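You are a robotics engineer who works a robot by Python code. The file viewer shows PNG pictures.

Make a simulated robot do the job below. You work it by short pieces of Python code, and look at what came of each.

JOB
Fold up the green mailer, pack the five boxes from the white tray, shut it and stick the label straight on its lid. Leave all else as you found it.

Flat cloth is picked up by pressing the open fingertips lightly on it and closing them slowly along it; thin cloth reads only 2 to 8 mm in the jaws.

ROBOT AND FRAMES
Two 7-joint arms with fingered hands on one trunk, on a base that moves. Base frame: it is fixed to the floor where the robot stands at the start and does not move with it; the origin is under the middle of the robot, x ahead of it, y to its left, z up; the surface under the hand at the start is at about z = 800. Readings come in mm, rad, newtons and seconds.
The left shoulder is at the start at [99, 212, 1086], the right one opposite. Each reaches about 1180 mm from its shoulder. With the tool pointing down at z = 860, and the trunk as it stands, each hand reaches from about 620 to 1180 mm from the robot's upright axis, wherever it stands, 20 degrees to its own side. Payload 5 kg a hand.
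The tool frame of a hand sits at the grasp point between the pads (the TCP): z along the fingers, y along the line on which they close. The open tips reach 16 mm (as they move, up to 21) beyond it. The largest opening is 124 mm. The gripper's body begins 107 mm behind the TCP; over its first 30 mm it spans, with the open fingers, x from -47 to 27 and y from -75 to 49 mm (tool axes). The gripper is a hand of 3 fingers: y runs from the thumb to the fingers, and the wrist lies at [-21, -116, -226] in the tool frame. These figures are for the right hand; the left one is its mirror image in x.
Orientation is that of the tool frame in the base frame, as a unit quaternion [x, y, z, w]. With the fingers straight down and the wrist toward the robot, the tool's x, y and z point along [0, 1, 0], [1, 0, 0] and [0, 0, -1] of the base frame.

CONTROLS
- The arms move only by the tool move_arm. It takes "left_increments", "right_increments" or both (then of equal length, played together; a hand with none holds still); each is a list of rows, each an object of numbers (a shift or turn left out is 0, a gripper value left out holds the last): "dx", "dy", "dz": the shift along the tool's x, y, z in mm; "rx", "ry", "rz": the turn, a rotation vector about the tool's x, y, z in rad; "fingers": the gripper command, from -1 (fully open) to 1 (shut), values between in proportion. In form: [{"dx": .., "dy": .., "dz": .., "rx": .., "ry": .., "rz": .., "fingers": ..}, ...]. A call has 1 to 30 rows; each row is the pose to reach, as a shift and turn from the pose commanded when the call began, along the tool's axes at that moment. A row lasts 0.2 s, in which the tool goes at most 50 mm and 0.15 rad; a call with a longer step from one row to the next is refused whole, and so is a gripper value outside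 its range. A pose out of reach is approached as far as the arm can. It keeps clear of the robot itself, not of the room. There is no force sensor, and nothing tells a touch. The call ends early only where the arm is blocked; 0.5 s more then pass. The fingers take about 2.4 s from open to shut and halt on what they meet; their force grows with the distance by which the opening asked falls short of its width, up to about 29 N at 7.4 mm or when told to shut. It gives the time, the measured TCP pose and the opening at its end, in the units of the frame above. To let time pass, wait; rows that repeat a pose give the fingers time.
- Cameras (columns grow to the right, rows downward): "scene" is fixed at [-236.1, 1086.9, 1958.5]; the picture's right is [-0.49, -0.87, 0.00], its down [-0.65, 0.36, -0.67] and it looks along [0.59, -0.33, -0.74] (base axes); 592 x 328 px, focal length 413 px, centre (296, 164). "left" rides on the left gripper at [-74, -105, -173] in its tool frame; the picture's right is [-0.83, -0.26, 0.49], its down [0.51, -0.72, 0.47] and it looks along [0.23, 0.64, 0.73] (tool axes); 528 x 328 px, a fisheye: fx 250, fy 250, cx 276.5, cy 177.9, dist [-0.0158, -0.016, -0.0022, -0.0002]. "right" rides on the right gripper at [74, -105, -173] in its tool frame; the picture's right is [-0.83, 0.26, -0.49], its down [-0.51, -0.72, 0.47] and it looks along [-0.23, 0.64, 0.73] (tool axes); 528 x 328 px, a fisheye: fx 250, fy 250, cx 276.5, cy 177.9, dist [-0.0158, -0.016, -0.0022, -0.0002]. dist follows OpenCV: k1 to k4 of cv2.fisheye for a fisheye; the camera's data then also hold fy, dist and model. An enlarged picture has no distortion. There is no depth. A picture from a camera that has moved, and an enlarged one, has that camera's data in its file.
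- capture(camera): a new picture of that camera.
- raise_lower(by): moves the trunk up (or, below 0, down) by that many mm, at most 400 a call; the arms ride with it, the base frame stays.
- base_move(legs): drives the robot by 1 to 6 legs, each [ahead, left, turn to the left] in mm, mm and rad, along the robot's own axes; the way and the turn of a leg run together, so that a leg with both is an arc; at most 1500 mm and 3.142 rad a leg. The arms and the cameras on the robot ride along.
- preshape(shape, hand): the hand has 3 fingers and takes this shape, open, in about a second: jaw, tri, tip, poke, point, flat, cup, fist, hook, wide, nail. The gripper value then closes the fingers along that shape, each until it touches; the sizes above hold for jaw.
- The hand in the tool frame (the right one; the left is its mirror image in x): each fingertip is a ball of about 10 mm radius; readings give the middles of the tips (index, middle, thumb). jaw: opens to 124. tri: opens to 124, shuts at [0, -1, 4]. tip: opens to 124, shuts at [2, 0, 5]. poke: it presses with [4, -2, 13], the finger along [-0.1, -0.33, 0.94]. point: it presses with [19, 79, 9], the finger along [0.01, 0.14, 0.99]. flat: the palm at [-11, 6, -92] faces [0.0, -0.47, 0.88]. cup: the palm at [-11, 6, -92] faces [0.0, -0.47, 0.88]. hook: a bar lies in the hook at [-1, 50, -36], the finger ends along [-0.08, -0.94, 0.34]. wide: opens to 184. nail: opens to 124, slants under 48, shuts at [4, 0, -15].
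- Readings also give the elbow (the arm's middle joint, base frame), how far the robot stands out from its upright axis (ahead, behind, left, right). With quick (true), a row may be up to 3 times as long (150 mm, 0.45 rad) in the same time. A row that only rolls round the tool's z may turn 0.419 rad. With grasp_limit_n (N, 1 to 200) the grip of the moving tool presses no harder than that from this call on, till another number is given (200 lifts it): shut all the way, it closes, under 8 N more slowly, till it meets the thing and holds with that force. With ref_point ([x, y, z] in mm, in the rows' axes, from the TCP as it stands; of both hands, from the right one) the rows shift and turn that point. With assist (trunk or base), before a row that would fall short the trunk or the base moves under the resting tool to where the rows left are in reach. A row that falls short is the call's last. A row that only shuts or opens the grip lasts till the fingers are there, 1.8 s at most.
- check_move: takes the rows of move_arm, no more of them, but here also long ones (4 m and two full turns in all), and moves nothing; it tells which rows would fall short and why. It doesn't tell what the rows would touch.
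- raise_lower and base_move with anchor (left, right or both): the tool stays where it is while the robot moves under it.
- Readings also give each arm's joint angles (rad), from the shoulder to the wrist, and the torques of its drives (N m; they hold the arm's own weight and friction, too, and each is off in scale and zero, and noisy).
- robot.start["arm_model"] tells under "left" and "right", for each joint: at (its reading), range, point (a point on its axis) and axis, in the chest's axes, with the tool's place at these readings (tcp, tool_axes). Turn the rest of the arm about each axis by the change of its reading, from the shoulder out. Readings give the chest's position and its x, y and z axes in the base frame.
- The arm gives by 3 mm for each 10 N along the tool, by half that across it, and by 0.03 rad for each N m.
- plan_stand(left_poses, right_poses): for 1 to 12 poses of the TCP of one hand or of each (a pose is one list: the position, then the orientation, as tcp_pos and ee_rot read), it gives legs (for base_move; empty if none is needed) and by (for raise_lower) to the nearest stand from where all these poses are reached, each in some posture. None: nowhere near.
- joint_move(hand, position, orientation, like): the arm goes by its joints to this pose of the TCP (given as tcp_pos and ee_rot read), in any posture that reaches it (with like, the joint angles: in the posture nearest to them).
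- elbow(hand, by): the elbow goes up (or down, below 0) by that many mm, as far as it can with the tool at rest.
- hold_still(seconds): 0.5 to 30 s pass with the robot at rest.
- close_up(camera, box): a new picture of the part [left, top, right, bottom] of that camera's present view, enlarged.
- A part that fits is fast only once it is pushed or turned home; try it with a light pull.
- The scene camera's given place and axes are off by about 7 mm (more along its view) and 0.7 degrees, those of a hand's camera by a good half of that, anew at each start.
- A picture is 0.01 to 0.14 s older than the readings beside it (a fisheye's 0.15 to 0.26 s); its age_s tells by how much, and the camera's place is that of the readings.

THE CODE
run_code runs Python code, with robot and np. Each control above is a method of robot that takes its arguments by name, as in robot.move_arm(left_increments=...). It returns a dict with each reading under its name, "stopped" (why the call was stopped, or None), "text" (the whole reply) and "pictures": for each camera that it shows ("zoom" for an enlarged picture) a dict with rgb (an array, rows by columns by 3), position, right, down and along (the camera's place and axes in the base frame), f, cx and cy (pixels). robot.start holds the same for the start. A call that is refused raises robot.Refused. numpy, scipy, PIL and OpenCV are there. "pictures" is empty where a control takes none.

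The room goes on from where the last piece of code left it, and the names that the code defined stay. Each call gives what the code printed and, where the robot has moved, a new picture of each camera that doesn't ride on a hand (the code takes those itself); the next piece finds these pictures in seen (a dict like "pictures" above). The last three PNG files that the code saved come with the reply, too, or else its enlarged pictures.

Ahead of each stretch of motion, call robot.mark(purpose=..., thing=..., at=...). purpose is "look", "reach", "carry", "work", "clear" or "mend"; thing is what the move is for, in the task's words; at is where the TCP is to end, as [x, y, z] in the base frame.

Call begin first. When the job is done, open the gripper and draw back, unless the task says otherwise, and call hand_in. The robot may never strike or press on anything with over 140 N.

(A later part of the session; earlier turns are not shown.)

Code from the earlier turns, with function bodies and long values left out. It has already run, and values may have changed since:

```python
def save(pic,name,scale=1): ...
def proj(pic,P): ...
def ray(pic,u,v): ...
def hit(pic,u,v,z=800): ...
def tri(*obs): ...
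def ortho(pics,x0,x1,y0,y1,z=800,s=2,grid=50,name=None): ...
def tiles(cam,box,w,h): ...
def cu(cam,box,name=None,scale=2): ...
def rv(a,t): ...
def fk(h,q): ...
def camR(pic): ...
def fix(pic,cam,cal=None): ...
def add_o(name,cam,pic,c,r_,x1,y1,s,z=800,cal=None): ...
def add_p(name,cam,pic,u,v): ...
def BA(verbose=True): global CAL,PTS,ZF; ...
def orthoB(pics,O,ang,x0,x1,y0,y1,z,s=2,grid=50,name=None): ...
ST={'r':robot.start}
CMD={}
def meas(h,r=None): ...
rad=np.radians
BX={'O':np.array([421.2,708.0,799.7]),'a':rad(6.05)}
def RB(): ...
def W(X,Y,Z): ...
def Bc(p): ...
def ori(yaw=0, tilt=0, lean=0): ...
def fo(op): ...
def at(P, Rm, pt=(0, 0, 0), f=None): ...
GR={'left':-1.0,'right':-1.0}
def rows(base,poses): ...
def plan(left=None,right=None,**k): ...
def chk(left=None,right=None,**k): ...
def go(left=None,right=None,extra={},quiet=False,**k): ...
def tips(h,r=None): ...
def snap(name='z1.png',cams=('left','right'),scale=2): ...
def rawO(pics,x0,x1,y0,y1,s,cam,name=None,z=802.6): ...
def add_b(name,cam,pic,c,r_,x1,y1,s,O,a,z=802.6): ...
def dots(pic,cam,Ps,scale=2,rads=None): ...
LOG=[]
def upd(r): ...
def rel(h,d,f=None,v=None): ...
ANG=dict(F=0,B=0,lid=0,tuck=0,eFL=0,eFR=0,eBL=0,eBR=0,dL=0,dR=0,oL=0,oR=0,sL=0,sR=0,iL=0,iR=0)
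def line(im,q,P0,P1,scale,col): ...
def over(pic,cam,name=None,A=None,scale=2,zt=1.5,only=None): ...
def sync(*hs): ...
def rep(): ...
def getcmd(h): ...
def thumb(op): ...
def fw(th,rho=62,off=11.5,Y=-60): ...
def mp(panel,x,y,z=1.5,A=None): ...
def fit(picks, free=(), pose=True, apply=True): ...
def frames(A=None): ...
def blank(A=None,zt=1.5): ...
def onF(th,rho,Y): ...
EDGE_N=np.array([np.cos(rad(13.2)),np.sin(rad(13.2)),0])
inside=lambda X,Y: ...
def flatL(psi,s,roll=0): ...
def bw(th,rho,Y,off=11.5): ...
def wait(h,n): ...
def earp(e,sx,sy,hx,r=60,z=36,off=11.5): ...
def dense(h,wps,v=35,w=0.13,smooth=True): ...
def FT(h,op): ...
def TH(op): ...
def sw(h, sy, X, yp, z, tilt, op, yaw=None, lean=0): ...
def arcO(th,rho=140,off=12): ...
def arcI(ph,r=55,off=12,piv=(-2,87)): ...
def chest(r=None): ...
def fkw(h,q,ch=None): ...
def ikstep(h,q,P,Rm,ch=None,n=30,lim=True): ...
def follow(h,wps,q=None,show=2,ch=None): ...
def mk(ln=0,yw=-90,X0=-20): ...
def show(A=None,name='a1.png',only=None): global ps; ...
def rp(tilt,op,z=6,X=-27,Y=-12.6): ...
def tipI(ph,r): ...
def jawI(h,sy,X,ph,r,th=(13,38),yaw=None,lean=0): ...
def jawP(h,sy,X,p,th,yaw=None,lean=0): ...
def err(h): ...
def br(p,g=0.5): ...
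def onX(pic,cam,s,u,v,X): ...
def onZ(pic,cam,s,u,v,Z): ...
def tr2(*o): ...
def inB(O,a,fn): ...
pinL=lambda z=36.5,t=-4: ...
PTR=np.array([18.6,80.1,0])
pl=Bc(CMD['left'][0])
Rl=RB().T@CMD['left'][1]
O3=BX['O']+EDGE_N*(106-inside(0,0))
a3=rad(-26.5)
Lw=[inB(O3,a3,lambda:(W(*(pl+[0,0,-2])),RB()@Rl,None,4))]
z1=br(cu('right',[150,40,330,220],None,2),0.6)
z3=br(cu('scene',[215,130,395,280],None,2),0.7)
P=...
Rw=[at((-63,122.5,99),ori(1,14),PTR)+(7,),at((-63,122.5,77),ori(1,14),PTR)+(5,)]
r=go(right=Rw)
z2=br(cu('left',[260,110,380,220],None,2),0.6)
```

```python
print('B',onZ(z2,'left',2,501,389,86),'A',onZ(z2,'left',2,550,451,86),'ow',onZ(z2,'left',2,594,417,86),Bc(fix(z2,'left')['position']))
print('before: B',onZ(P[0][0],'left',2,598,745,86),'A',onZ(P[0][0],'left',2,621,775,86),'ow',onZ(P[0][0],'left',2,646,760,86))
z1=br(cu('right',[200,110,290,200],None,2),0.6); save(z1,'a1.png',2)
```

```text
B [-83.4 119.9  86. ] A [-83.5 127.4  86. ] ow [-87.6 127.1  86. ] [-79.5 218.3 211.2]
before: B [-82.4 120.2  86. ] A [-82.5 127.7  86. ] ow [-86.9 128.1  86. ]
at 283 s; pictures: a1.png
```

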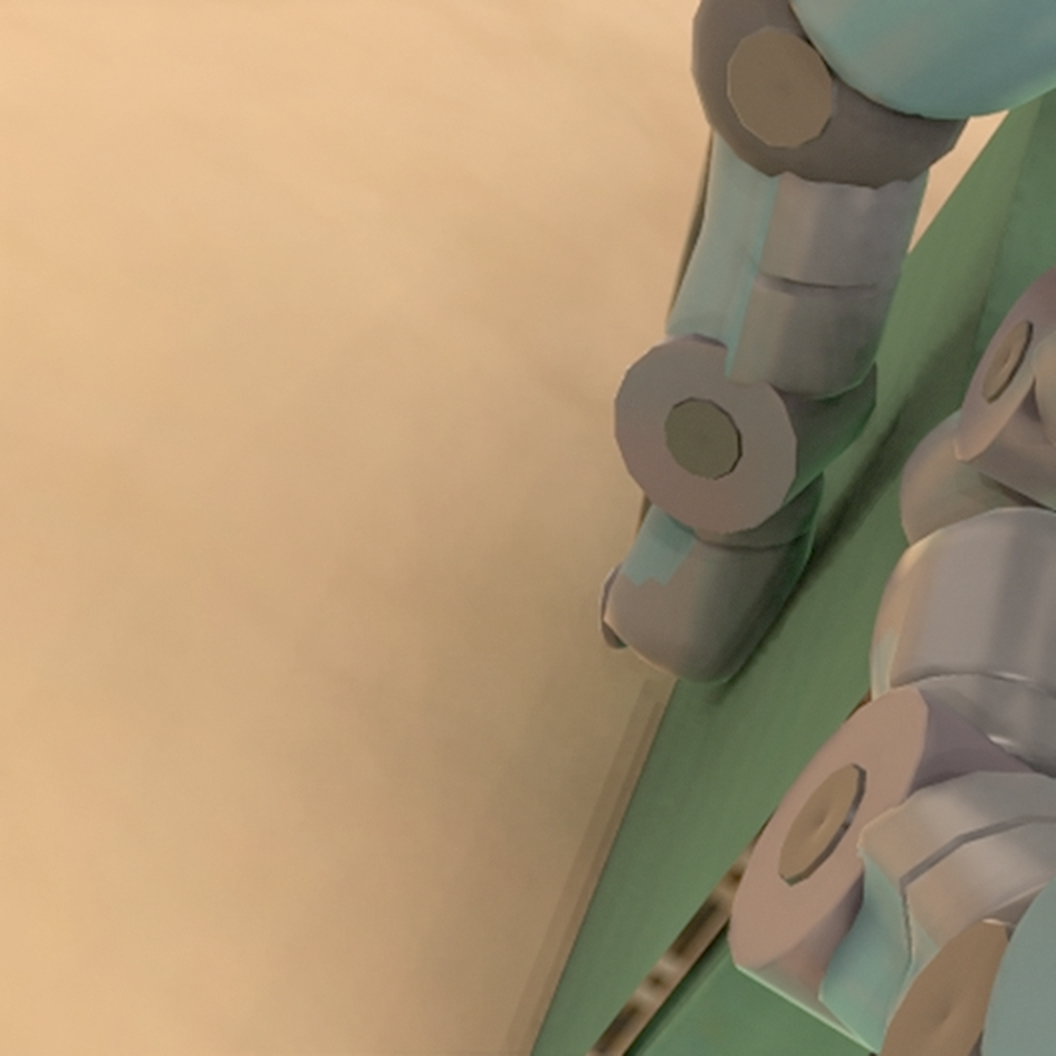

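```python
Rw=[at((-64,122,63),ori(1,12),PTR)+(5,)]
r=chk(right=Rw)
robot.mark(purpose='work',thing='top of the left wall of the green mailer',at=Rw[-1][0].tolist())
r=go(right=Rw); print([k for k in r if k not in LOG[0]], r['stopped'])
z2=br(cu('left',[260,110,380,220],None,2),0.6); save(z2,'a2.png',2)
print(tips('left').round(1),tips('right').round(1),r['right_fingertips'])
```

```text
3 rows: every row is in reach
right fingertips at the last pose, as now bent (base frame): [[403.0, 894.0, 867.0], [295.0, 911.0, 913.0], [359.0, 921.0, 885.0]]
t 284.0
left B [-14.6 121.2  38.3] err [-0.5 -0.5  1.8] [-0.  -0.4  0.2] open 10.4 q [1.91, 0.68, -1.69, 1.37, 2.09, -1.36, -1.66] elb [-414.  235.  371.]
right B [-144.8  103.9   61.7] err [-3.1  1.5 15.8] [ 1.7 -5.1 -0. ] open 0.2 q [1.87, -0.1, -1.82, 1.69, 0.69, -2.05, 2.33] elb [ -17. -233.  338.]
drift {'left': array([0., 0., 0.]), 'right': array([ 0.3,  0.4, -0.5])}
['pictures'] None
[[-23.8 111.6  34.7]
 [ -0.2 111.   36.3]
 [-13.7 135.4  36.6]] [[ -64.9  124.3   91.1]
 [-173.2   87.7  125.1]
 [-119.2  126.4  104.5]] [[19.8, 85.2, -3.9], [-13.9, -8.6, -69.5], [23.2, 37.2, -32.6]]
at 284 s; pictures: scene, a2.png
```

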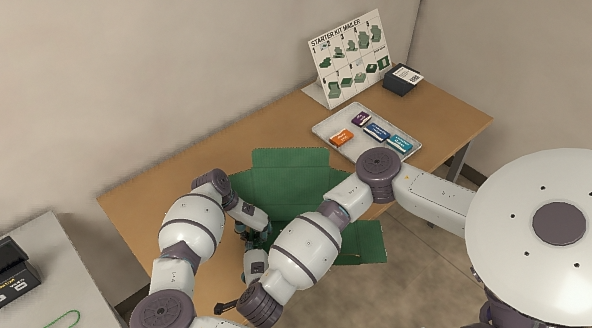

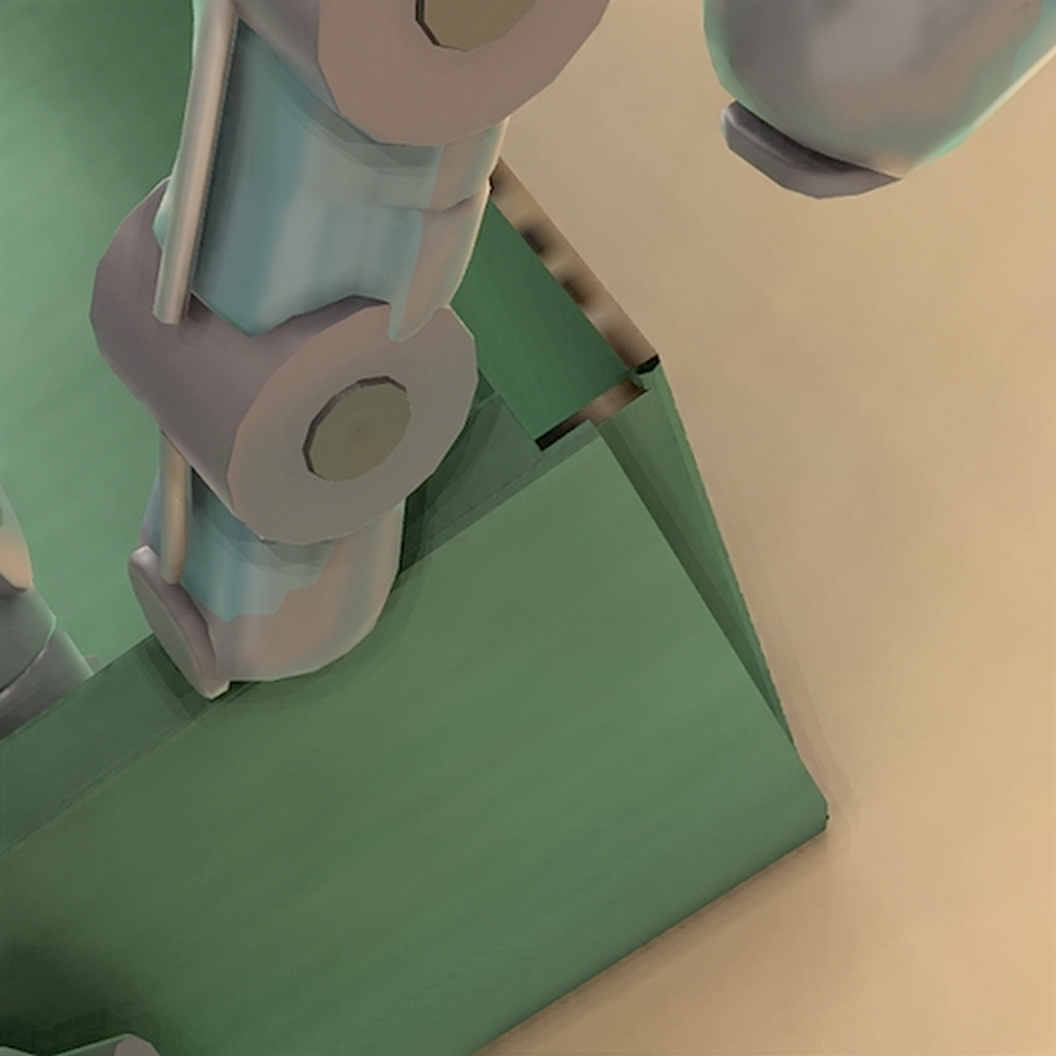

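```python
Rw=[at((-64,121,108),ori(2,13),PTR)+(22,),at((-62,80,135),ori(18,14),PTR),at((-35,-30,160),ori(60,14),PTR),at((0,-110,165),ori(85,16),PTR)]
r=chk(right=Rw); q=follow('right',Rw)
```

```text
14 rows: every row is in reach
right fingertips at the last pose, as now bent (base frame): [[352.0, 663.0, 970.0], [323.0, 553.0, 1008.0], [321.0, 619.0, 984.0]]
1 [ 1.9 -0.1 -1.8  1.7  0.8 -2.   2.3] 0.0 elb [  -7. -243.  349.]
3 [ 2.  -0.  -1.8  1.8  0.8 -2.   2.2] 0.0 elb [  13. -259.  387.]
5 [ 2.   0.1 -1.9  2.1  0.7 -1.8  2.1] 0.0 elb [  63. -328.  422.]
7 [ 2.1  0.3 -1.9  2.3  0.6 -1.6  2. ] 0.0 elb [ 100. -413.  453.]
9 [ 2.2  0.6 -2.   2.4  0.5 -1.3  1.8] 0.0 elb [ 120. -518.  476.]
11 [ 2.3  0.8 -2.1  2.4  0.4 -1.   1.6] 0.0 elb [ 115. -633.  488.]
13 [ 2.4  1.  -2.2  2.4  0.5 -0.6  1.2] 0.0 elb [  87. -730.  504.]
14 [ 2.5  1.  -2.4  2.3  0.6 -0.3  1.1] 0.0 elb [  73. -755.  527.]
at 284 s; pictures: scene
```

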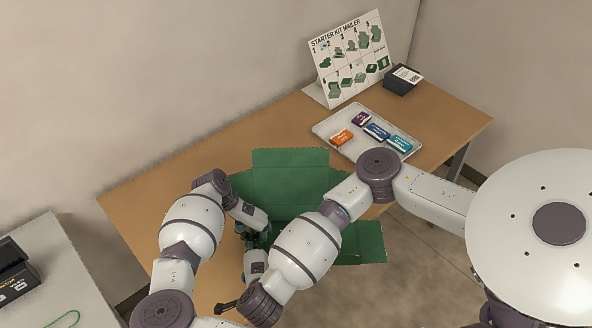

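```python
Rw=Rw[:3]
robot.mark(purpose='clear',thing='left wall of the green mailer',at=Rw[-1][0].tolist())
Lw=[wait('left',5),rel('left',[0,0,0.5],fo(36),0.1)]
go(left=Lw,right=Rw)
z1=br(cu('right',[140,60,330,220],None,2),0.55); save(z1,'a1.png',2)
z2=br(cu('left',[260,110,380,220],None,2),0.6); save(z2,'a2.png',2)
print(tips('left').round(1))
```

```text
t 287.4
left B [-14.  121.2  38.4] err [ 0.5 -0.7  1.5] [-0.1 -0.2  0.1] open 34.6 q [1.91, 0.68, -1.69, 1.38, 2.09, -1.36, -1.66] elb [-417.  234.  371.]
right B [ -58.1 -108.8  144.5] err [-0.4 -1.8  3.3] [ 0.   0.  -0.2] open 119.0 q [2.31, 0.71, -2.12, 2.43, 0.41, -1.08, 1.7] elb [ 118. -586.  509.]
drift {'left': array([-0.5,  0.2, -0. ]), 'right': array([ 0.1, -0.3,  0.5])}
[[-24.2  95.3  31.9]
 [  0.7  93.7  31.5]
 [-11.7 150.2  36.2]]
at 287 s; pictures: scene, a1.png, a2.png
```

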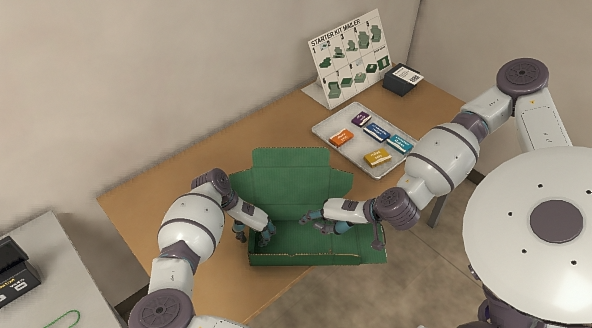

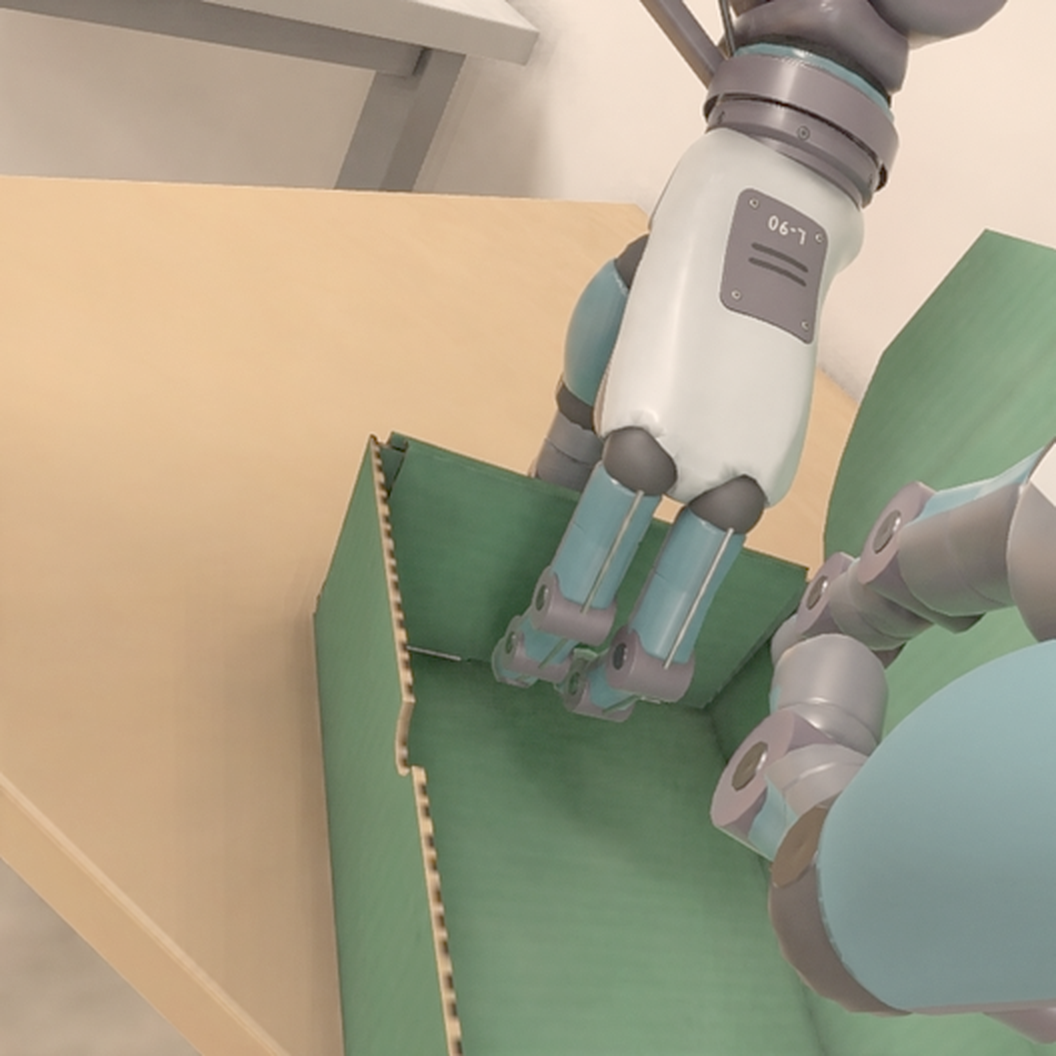

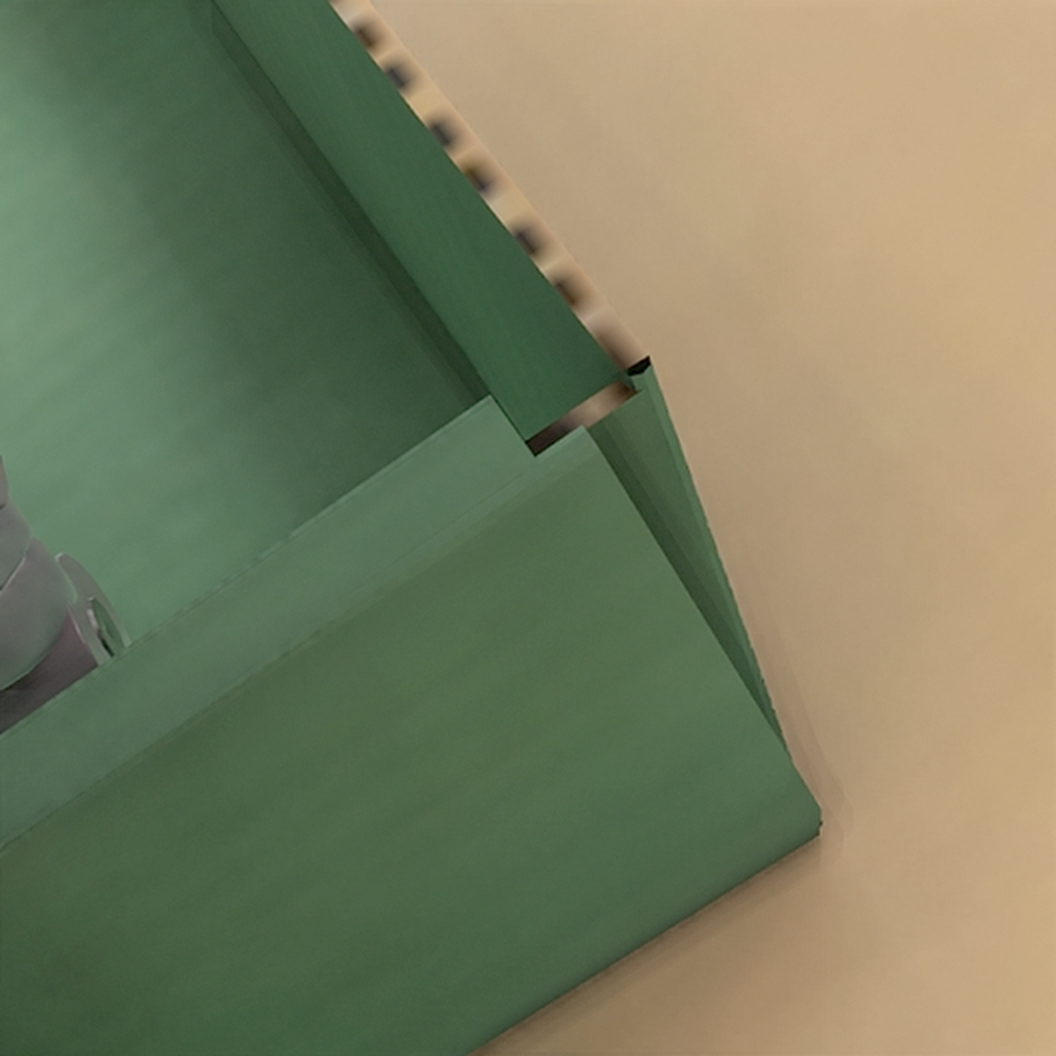

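```python
FGL=FT('left',124)+[0,-0.8,0]
Lh=[at((-12,97,70),ori(-90,-2),FT('left',44),fo(44))+(25,),at((-14,80,128),ori(-80,4),FT('left',66),fo(66)),at((-20,30,125),ori(-30,9),FT('left',110),fo(110)),at((-24,9,100),ori(-2,9),FGL,-1),at((-24,8,28),ori(0,9),FGL,-1)+(22,),at((-24,8,4.5),ori(0,9),FGL,-1)+(8,)]
def earw(e,sx,yaw,z=38,r=60,hx=87.7,tilt=20): return at(earp(e,sx,-1,hx,r,z),ori(yaw,tilt),PTR)
Rp=[at((5,-185,135),ori(85,18),PTR),at((70,-238,88),ori(100,20),PTR),at((124,-222,48),ori(105,20),PTR)]
Rb=[earw(e,1,np.interp(e,[0,45,90,157],[105,98,80,55]))+(16,) for e in (-20,0,20,45,70,90,110,130,145,157)]
Rb2=[earw(e,1,np.interp(e,[0,45,90,157],[105,98,80,55]))+(22,) for e in (135,110,88)]
Rt=[at((5,-200,42),ori(92,20),PTR),at((-60,-232,42),ori(100,20),PTR),at((-106,-222,40),ori(102,20),PTR)+(25,)]
Rf=[earw(e,-1,np.interp(e,[0,157],[102,112]))+(16,) for e in (-8,20,45,70,90,110,130,145,157)]
r=chk(left=Lh,right=Rp); follow('left',Lh,show=4)
r=chk(right=Rp+Rb+Rb2+Rt+Rf); q=follow('right',Rp+Rb+Rb2+Rt+Rf,show=4)
```

```text
21 rows: every row is in reach
left fingertips at the last pose, as now bent (base frame): [[340.0, 785.0, 797.0], [351.0, 806.0, 797.0], [294.0, 817.0, 789.0]]
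right fingertips at the last pose, as now bent (base frame): [[409.0, 500.0, 847.0], [420.0, 391.0, 883.0], [395.0, 454.0, 863.0]]
1 [ 1.9  0.7 -1.7  1.4  2.1 -1.4 -1.6] 0.0 elb [-424.  240.  381.]
5 [ 2.   0.8 -1.6  1.5  2.2 -1.2 -1.3] 0.0 elb [-492.  261.  399.]
9 [ 2.   1.1 -1.7  1.9  2.  -0.7 -0.8] 0.0 elb [-585.  272.  412.]
13 [ 2.   1.1 -1.9  2.2  1.  -0.6  0.5] 0.0 elb [-617.  271.  420.]
17 [ 1.8  1.1 -1.8  2.3  0.5 -0.8  1. ] 0.0 elb [-598.  267.  364.]
21 [ 1.7  1.  -1.8  2.2  0.4 -0.8  1.1] 0.0 elb [-592.  263.  340.]
49 rows: every row is in reach
right fingertips at the last pose, as now bent (base frame): [[319.0, 713.0, 837.0], [342.0, 605.0, 873.0], [311.0, 665.0, 853.0]]
1 [ 2.3  0.8 -2.2  2.5  0.3 -0.9  1.6] 0.0 elb [ 110. -656.  506.]
5 [ 2.6  1.2 -2.6  2.4  0.5 -0.2  1. ] 0.006 elb [  34. -834.  497.]
9 [ 2.3  1.2 -2.4  1.9 -0.3  0.4  1.5] 0.0 elb [  44. -826.  452.]
13 [ 2.1  1.1 -2.2  1.8 -0.2  0.5  1.4] 0.0 elb [  82. -758.  432.]
17 [ 2.2  1.1 -2.3  1.9 -0.2  0.3  1.4] 0.0 elb [  68. -787.  436.]
21 [ 2.1  1.1 -2.3  2.2 -0.2 -0.2  1.5] 0.0 elb [  70. -783.  423.]
25 [ 2.   1.  -2.1  2.3 -0.1 -0.8  1.7] 0.0 elb [ 100. -705.  388.]
29 [ 2.   1.1 -2.2  2.2 -0.2 -0.5  1.6] 0.0 elb [  81. -759.  409.]
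33 [ 2.3  1.3 -2.5  2.2 -0.2  0.   1.4] 0.0 elb [  34. -842.  443.]
37 [ 2.2  1.1 -2.4  2.3 -0.2 -0.1  1.4] 0.0 elb [  65. -793.  431.]
41 [ 2.2  1.1 -2.4  2.2 -0.2  0.1  1.4] 0.0 elb [  71. -781.  440.]
45 [ 2.2  1.  -2.3  2.  -0.2  0.2  1.4] 0.0 elb [  95. -726.  439.]
49 [ 2.1  0.9 -2.3  2.  -0.2  0.2  1.4] 0.0 elb [ 114. -664.  437.]
at 287 s; pictures: scene
```

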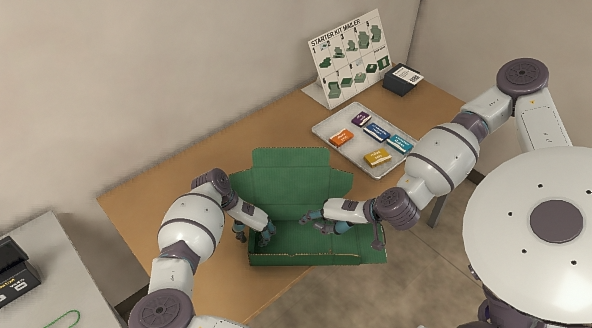

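```python
robot.mark(purpose='reach',thing='base and right back ear of the green mailer',at=Rp[-1][0].tolist())
go(left=Lh,right=Rp)
ANG.update(oL=90,sL=72,iL=108)
show()
print(tips('left').round(1),tips('right').round(1),inside(*tips('left')[2][:2]))
```

```text
t 292.9
left B [-94.    5.5   3.4] err [0.8 1.5 5.4] [ 0.2 -1.8  0.2] open 117.2 q [1.69, 1.05, -1.74, 2.23, 0.38, -0.75, 1.08] elb [-600.  261.  332.]
right B [ 162.7 -289.6   21.1] err [1.1 0.5 0.8] [ 0.2 -0.2  0. ] open 119.0 q [1.86, 1.22, -1.86, 1.77, 2.59, -0.58, -1.52] elb [  49. -818.  386.]
drift {'left': array([ 0.2, -0.4,  0.3]), 'right': array([ 0.1, -0.2, -0.3])}
[[ -23.1   -3.2   12.7]
 [ -23.    22.2   11.5]
 [-164.2    6.   -11.7]] [[ 125.9 -224.5   47.5]
 [ 184.1 -317.1   83.4]
 [ 133.9 -272.8   64.4]] -15.214042192140344
at 296 s; pictures: scene, a1.png
```

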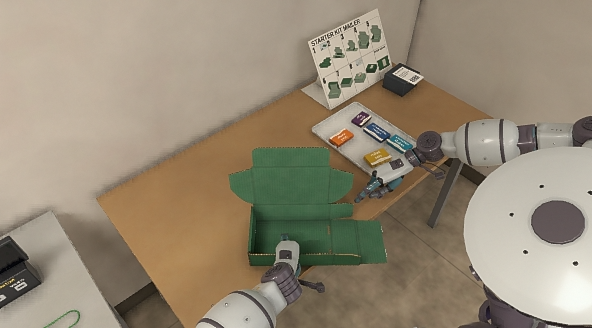

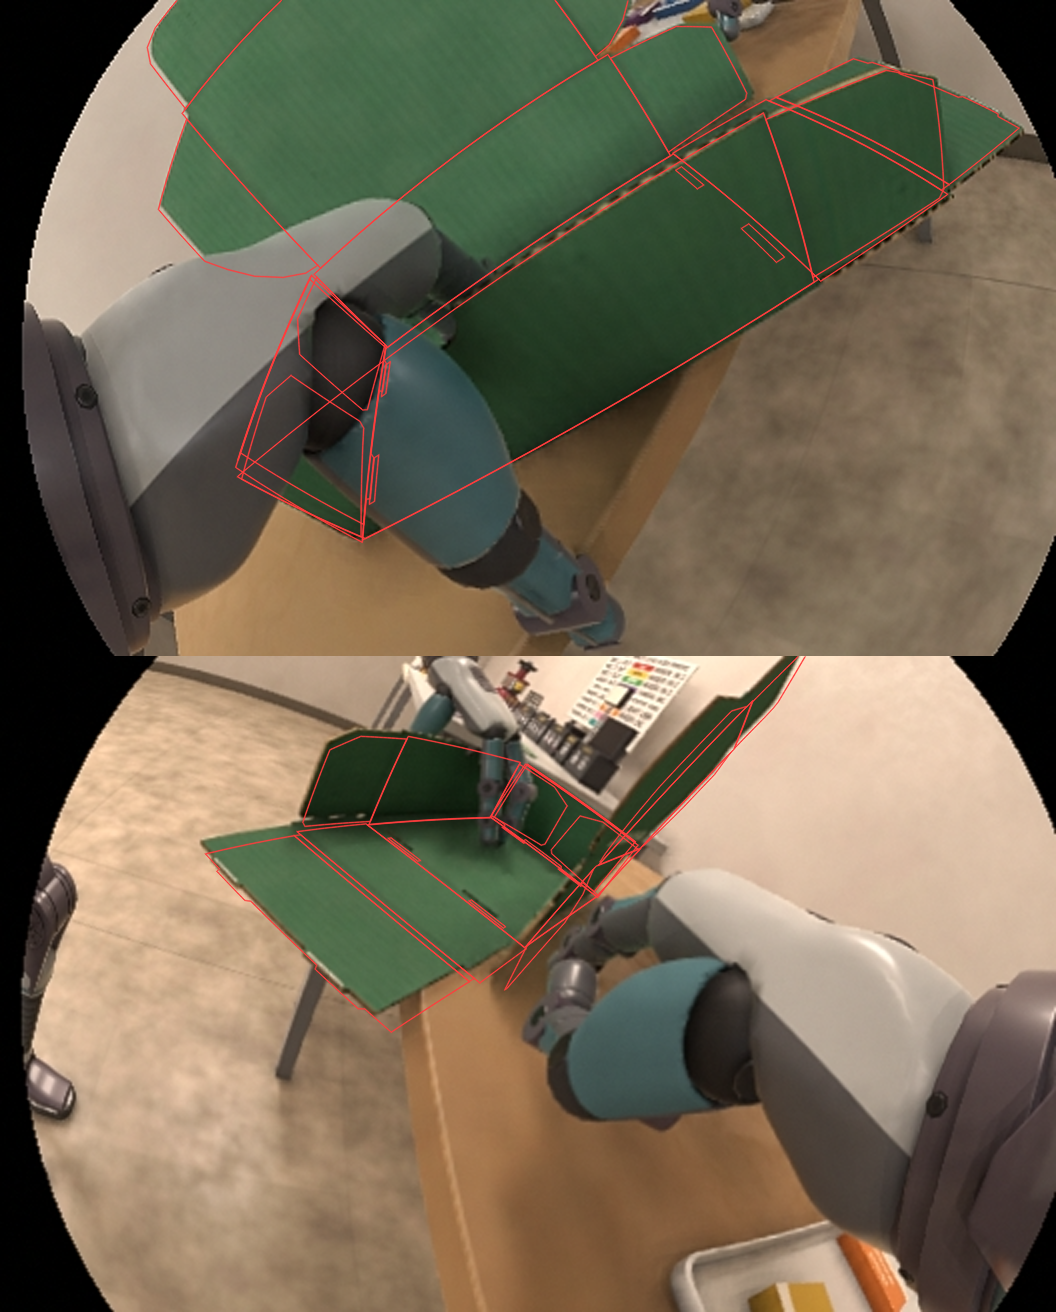

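```python
z1=br(cu('right',[90,10,340,200],None,2),0.6); over(z1,'right','a1.png')
z2=br(cu('left',[280,0,528,200],None,2),0.6); over(z2,'left','a2.png')
z3=br(cu('scene',[215,130,395,280],None,2),0.7); over(z3,'scene','a3.png')
r=chk(right=Rb+Rb2+Rt+Rf)
```

```text
39 rows: every row is in reach
right fingertips at the last pose, as now bent (base frame): [[319.0, 713.0, 837.0], [342.0, 605.0, 873.0], [310.0, 665.0, 853.0]]
at 302 s; pictures: scene, a1.png, a2.png, a3.png
```

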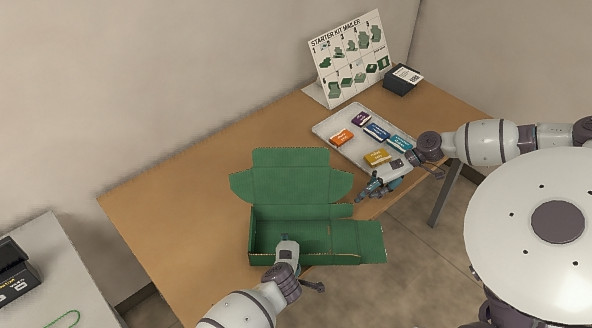

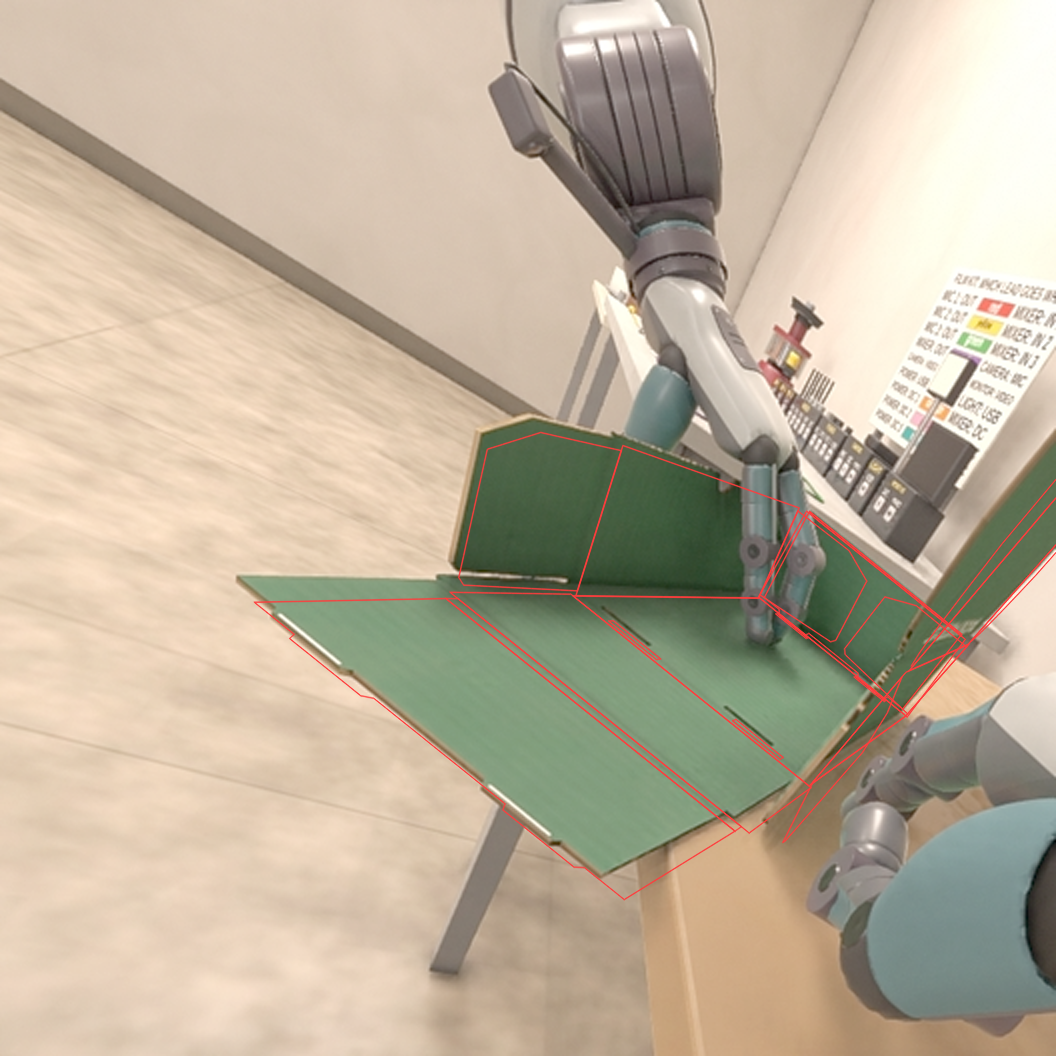

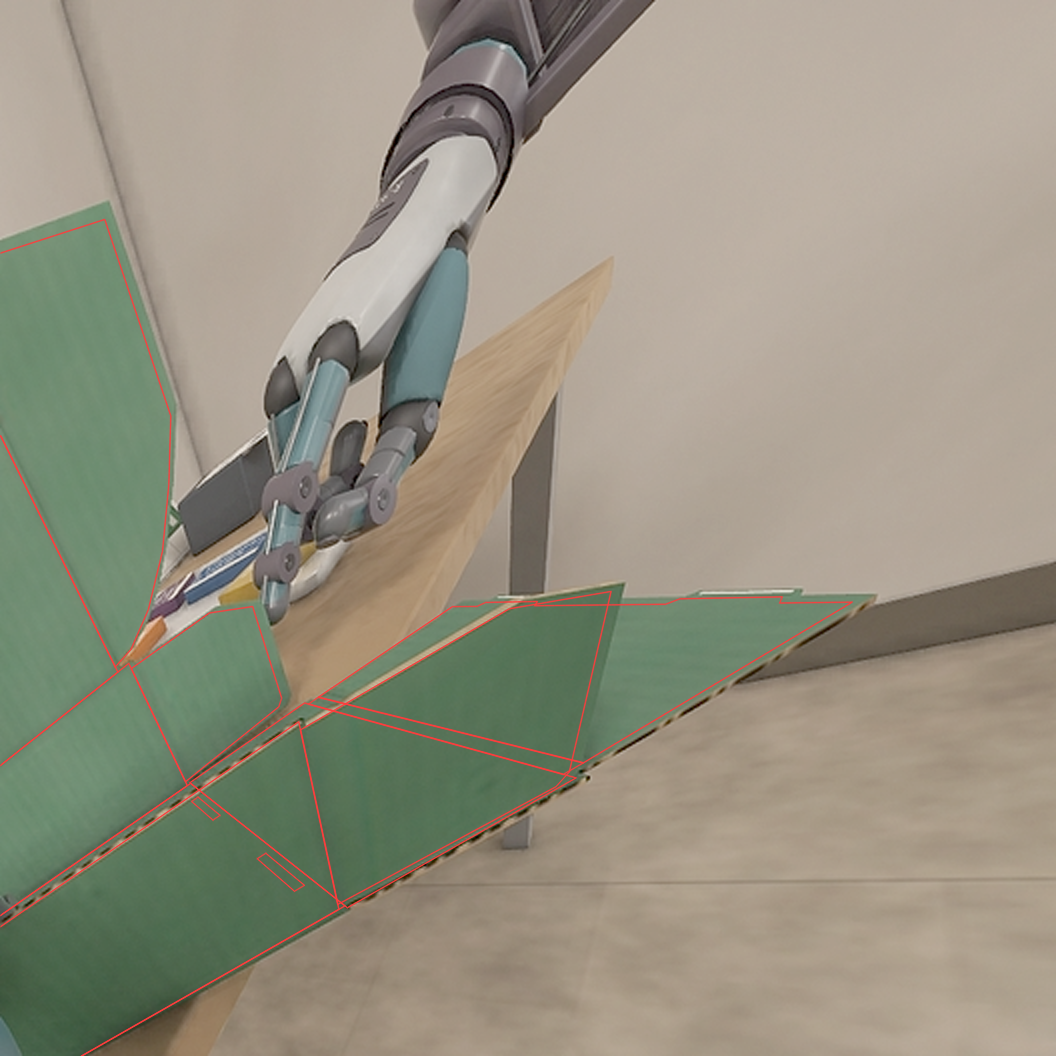

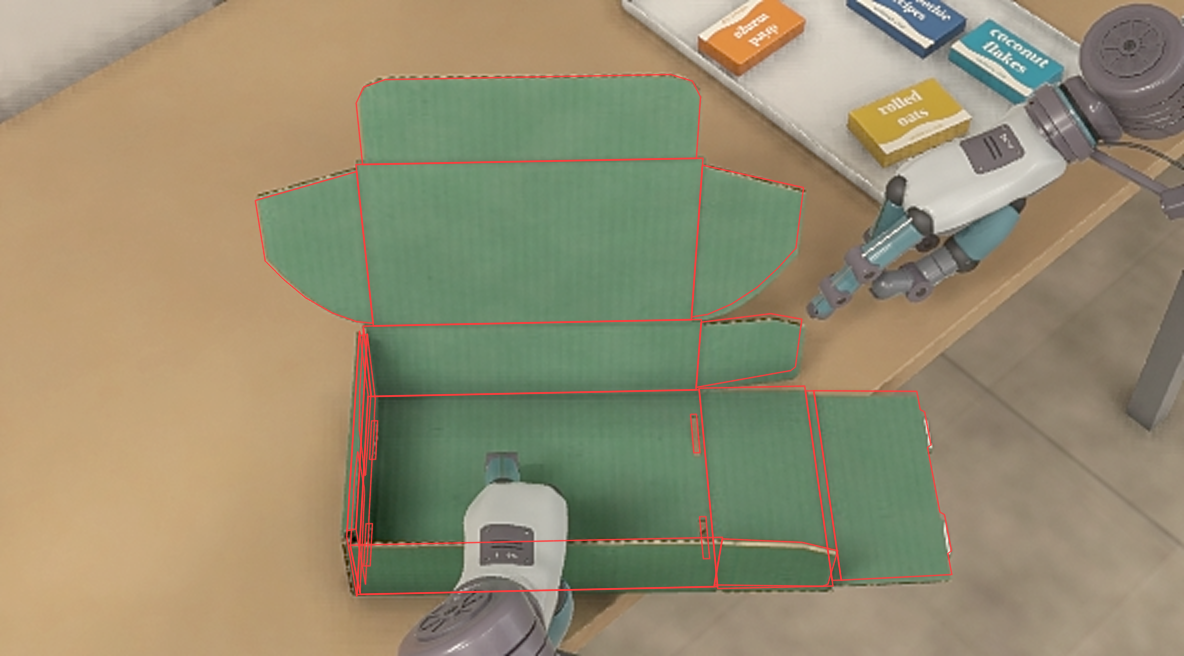

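```python
P=[(z1,'right',2,237,576,'iR',-79,-296,3),(z1,'right',2,603,874,'iR',79,-296,3),(z1,'right',2,436,576,'oR',-86,-210,3),(z1,'right',2,603,608,'base',-62,-122,3),(z1,'right',2,650,645,'base',-27.5,-122,3),(z1,'right',2,726,707,'base',27.5,-122,3),(z1,'right',2,773,745,'base',62,-122,3),(z1,'right',2,478,431,'eFR',-146.5,-205.5,1.5),(z1,'right',2,612,433,'F',-165.5,-125.5,1.5),
(z2,'left',2,875,595,'iR',-79,-296,3),(z2,'left',2,455,605,'iR',79,-296,3),(z2,'left',2,624,583,'eFR',-146.5,-205.5,0),(z2,'left',2,590,776,'oR',-86,-210,1.5),(z2,'left',2,260,600,'eBR',146.5,-205.5,3),(z2,'left',2,108,201,'dR',298,-190,3),(z2,'left',2,300,722,'F',-165.5,-125.5,0),
(z3,'scene',2,915,392,'iR',79,-296,3),(z3,'scene',2,950,580,'iR',-79,-296,3),(z3,'scene',2,355,595,'base',-86,129,0),(z3,'scene',2,355,164,'lid',330.5,118,3),(z3,'scene',2,701,160,'lid',330.5,-118,3),(z3,'scene',2,803,321,'eBR',146.5,-205.5,1.5),(z3,'scene',2,837,552,'eFR',-146.5,-205.5,1.5)]
fit(P,free=('F','B','eFR','eBR','oR','pz','roll','pitch'),apply=False)
fit(P,free=('F','B','eFR','eBR','oR'),apply=False)
q=fix(z1,'right'); 
for t in tips('left'): print(proj(q,W(*t))*2)
q=fix(z2,'left')
for t in tips('right'): print(proj(q,W(*t))*2)
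```

```text
shift [-5.1  0.4 -0.4] {'F': 84.2, 'B': 84.6, 'eFR': 0.1, 'eBR': -11.6, 'oR': -0.1, 'pz': 2.5, 'roll': 0.0, 'pitch': 0.2} res [1.3 3.  2.7 1.6 1.9 1.6 2.  2.3 1.8 2.  3.2 1.2 1.1 1.5 1.  2.1 4.  1.8 3.9 0.5 1.9 1.3 0.9]
shift [-4.8  0.4 -0.5] {'F': 85.0, 'B': 84.2, 'eFR': 0.2, 'eBR': -12.4, 'oR': 0.8} res [1.2 2.7 2.2 2.  2.7 2.3 2.5 4.4 2.6 2.1 3.6 2.2 2.1 2.8 2.2 3.  4.1 1.8 4.7 1.1 1.8 1.8 1.5]
[758.8 636.2]
[771.8 636. ]
[600.2 544.8]
[273.4 607.6]
[347.7 443.7]
[333.8 520.1]
at 302 s; pictures: none, as the robot has not moved
```

```python
fit(P,free=('F','B','eFR','eBR'))
Rb=[earw(e,1,np.interp(e,[0,45,90,157],[105,98,80,55]),hx=88)+(16,) for e in (-21,0,20,45,70,90,110,130,145,157)]
Rb2=[earw(e,1,np.interp(e,[0,45,90,157],[105,98,80,55]),hx=88)+(22,) for e in (135,110,86)]
Rt=[at((8,-200,44),ori(90,20),PTR)]
r=chk(right=Rb+Rb2+Rt)
robot.mark(purpose='work',thing='right back ear of the green mailer',at=Rb[-1][0].tolist())
go(right=Rb,quiet=True); print(err('right'),tips('right')[0])
zA=br(cu('left',[230,0,430,200],None,2),0.6); over(zA,'left','a1.png',A={'eBR':157},only=['eBR','B','F','eFR'])
go(right=Rb2+Rt)
z1=br(cu('right',[120,10,340,230],None,2),0.6); over(z1,'right','a2.png',A={'eBR':90})
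z3=br(cu('scene',[215,130,395,280],None,2),0.7); over(z3,'scene','a3.png',A={'eBR':90})
```

```text
shift [-4.8  0.2 -0.4] {'F': 85.0, 'B': 84.3, 'eFR': 0.1, 'eBR': -12.2} res [2.7 3.6 2.3 2.1 2.8 2.4 2.7 4.5 2.6 2.2 3.1 2.2 2.7 2.8 2.3 3.  4.6 1.9 4.8 1.1 1.8 1.7 1.4]
pose [397.2 759.6 800. ] -27.592628029544795
22 rows: every row is in reach
right fingertips at the last pose, as now bent (base frame): [[310.0, 577.0, 843.0], [291.0, 469.0, 879.0], [284.0, 536.0, 859.0]]
[-0.7  0.8  1.6] [ 52.5 -75.5  38.6]
t 314.6
left B [-88.1   4.8   3.3] err [2.2 1.2 5.7] [ 0.4 -1.7  0.2] open 117.7 q [1.71, 1.05, -1.75, 2.23, 0.38, -0.75, 1.08] elb [-599.  258.  332.]
right B [  25.3 -273.    16.8] err [-1.5  1.8  0.3] [ 0.1 -0.1  0.1] open 118.9 q [0.7, 1.22, -0.67, 2.23, 1.26, -0.48, -0.28] elb [ -40. -886.  256.]
drift {'left': array([-0.2,  0.5, -0.4]), 'right': array([ 0.2,  0.4, -0.1])}
at 319 s; pictures: scene, a1.png, a2.png, a3.png
```

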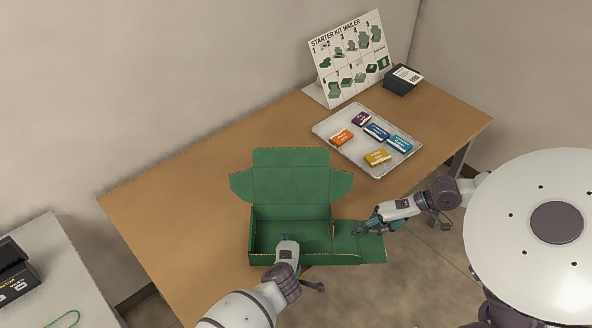

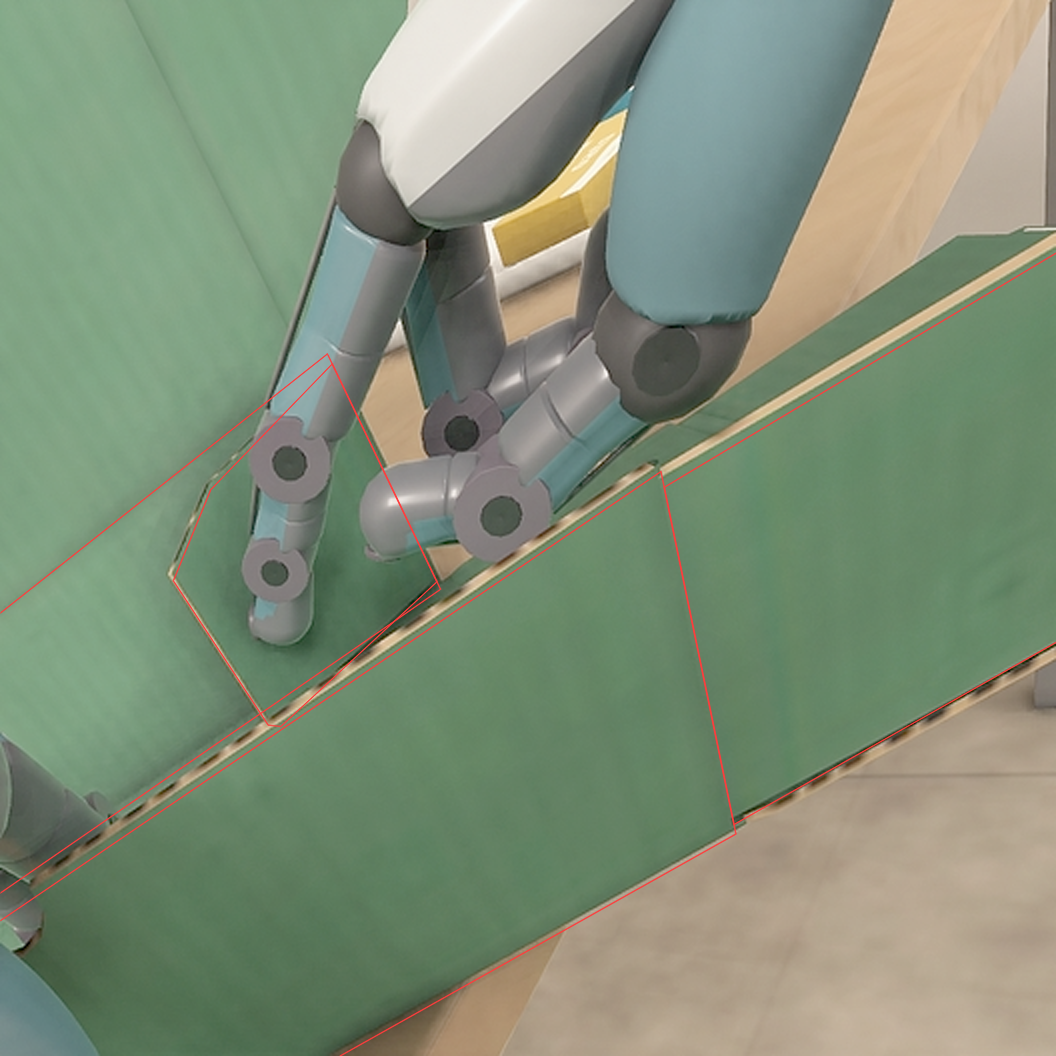

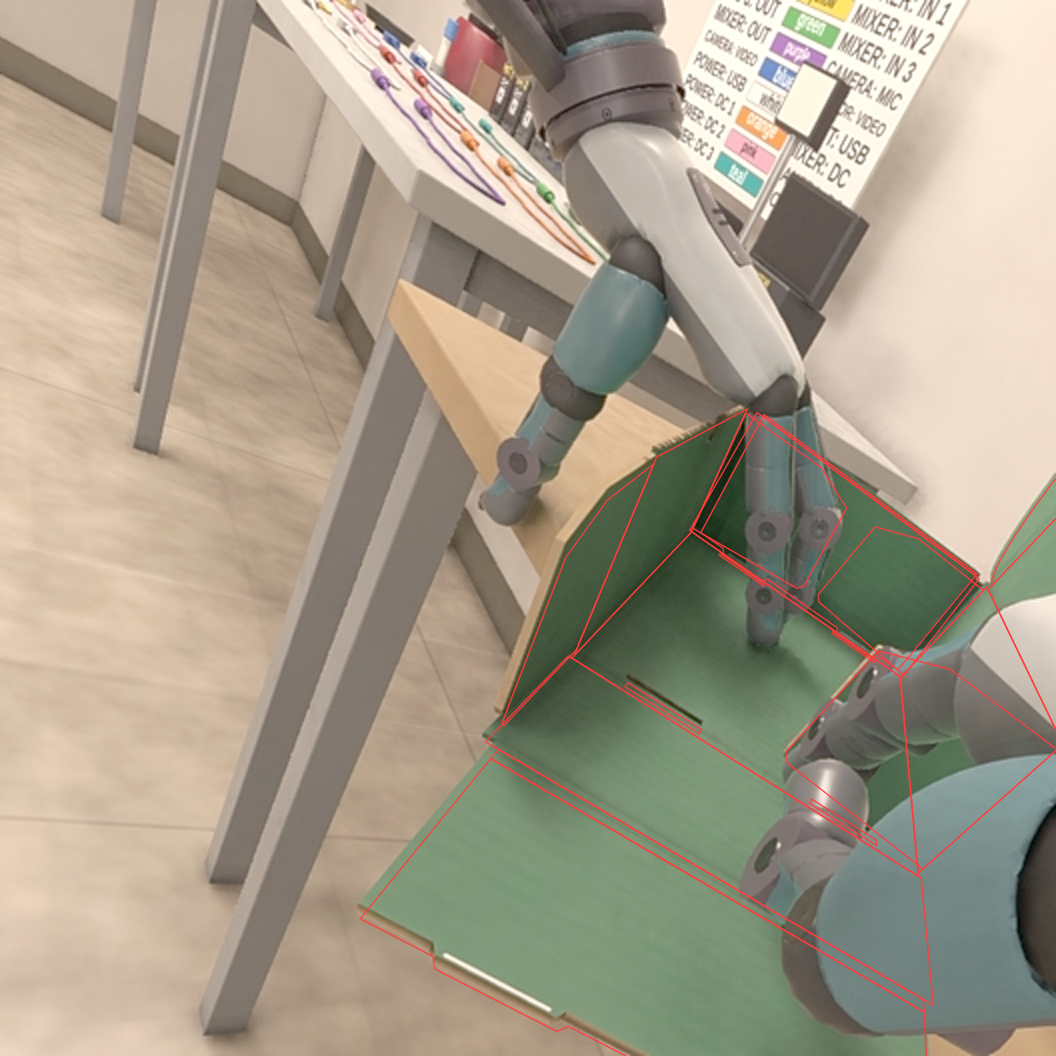

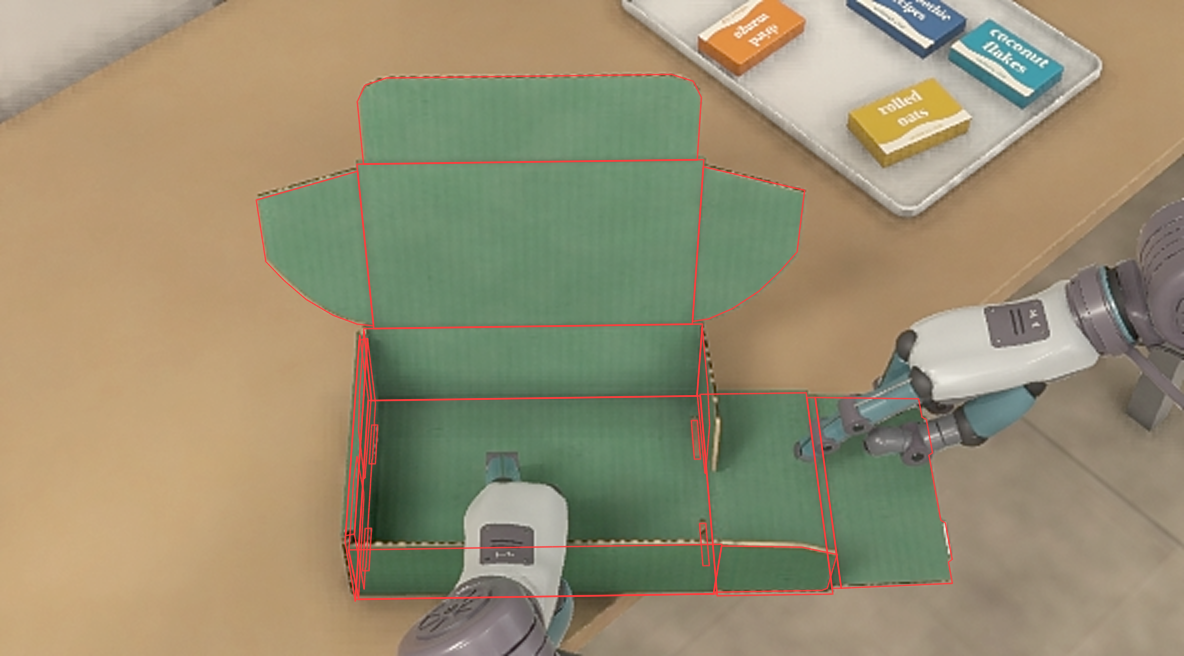

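```python
ANG['eBR']=89
Rt=[at((-55,-232,43),ori(98,20),PTR),at((-106,-222,40),ori(102,20),PTR)+(25,)]
Rf=[earw(e,-1,np.interp(e,[0,157],[102,112]),hx=87)+(16,) for e in (-8,20,45,70,90,110,130,145,158)]
Rf2=[earw(e,-1,np.interp(e,[0,157],[102,112]),hx=87)+(22,) for e in (135,110,86)]+[at((-24,-215,48),ori(98,24),PTR),at((-20,-300,62),ori(92,34),PTR)]
r=chk(right=Rt+Rf+Rf2)
if 'every row' in r['text']:
    robot.mark(purpose='reach',thing='right front ear of the green mailer',at=Rt[-1][0].tolist())
    go(right=Rt,quiet=True)
    robot.mark(purpose='work',thing='right front ear of the green mailer',at=Rf[-1][0].tolist())
    go(right=Rf+Rf2)
    ANG['eFR']=89
    z1=br(cu('right',[120,10,340,230],None,2),0.6); over(z1,'right','a2.png')
    z2=br(cu('left',[280,0,528,200],None,2),0.6); over(z2,'left','a1.png')
    z3=br(cu('scene',[215,130,395,280],None,2),0.7); over(z3,'scene','a3.png')
```

```text
26 rows: every row is in reach
right fingertips at the last pose, as now bent (base frame): [[239.0, 501.0, 860.0], [221.0, 387.0, 870.0], [213.0, 457.0, 865.0]]
t 328.9
left B [-87.6   4.7   3. ] err [2.7 1.1 5.4] [ 0.1 -1.7  0. ] open 117.2 q [1.7, 1.04, -1.75, 2.22, 0.38, -0.74, 1.08] elb [-597.  257.  336.]
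right B [   1.4 -367.8   17.6] err [ 0.5 -2.1  0.3] [-0.1 -0.1 -0. ] open 118.9 q [-0.13, 1.28, -0.01, 2.21, 2.48, -0.34, -1.62] elb [-125. -970.  302.]
drift {'left': array([0., 0., 0.]), 'right': array([ 0. , -0. ,  0.1])}
at 334 s; pictures: scene, a2.png, a1.png, a3.png
```

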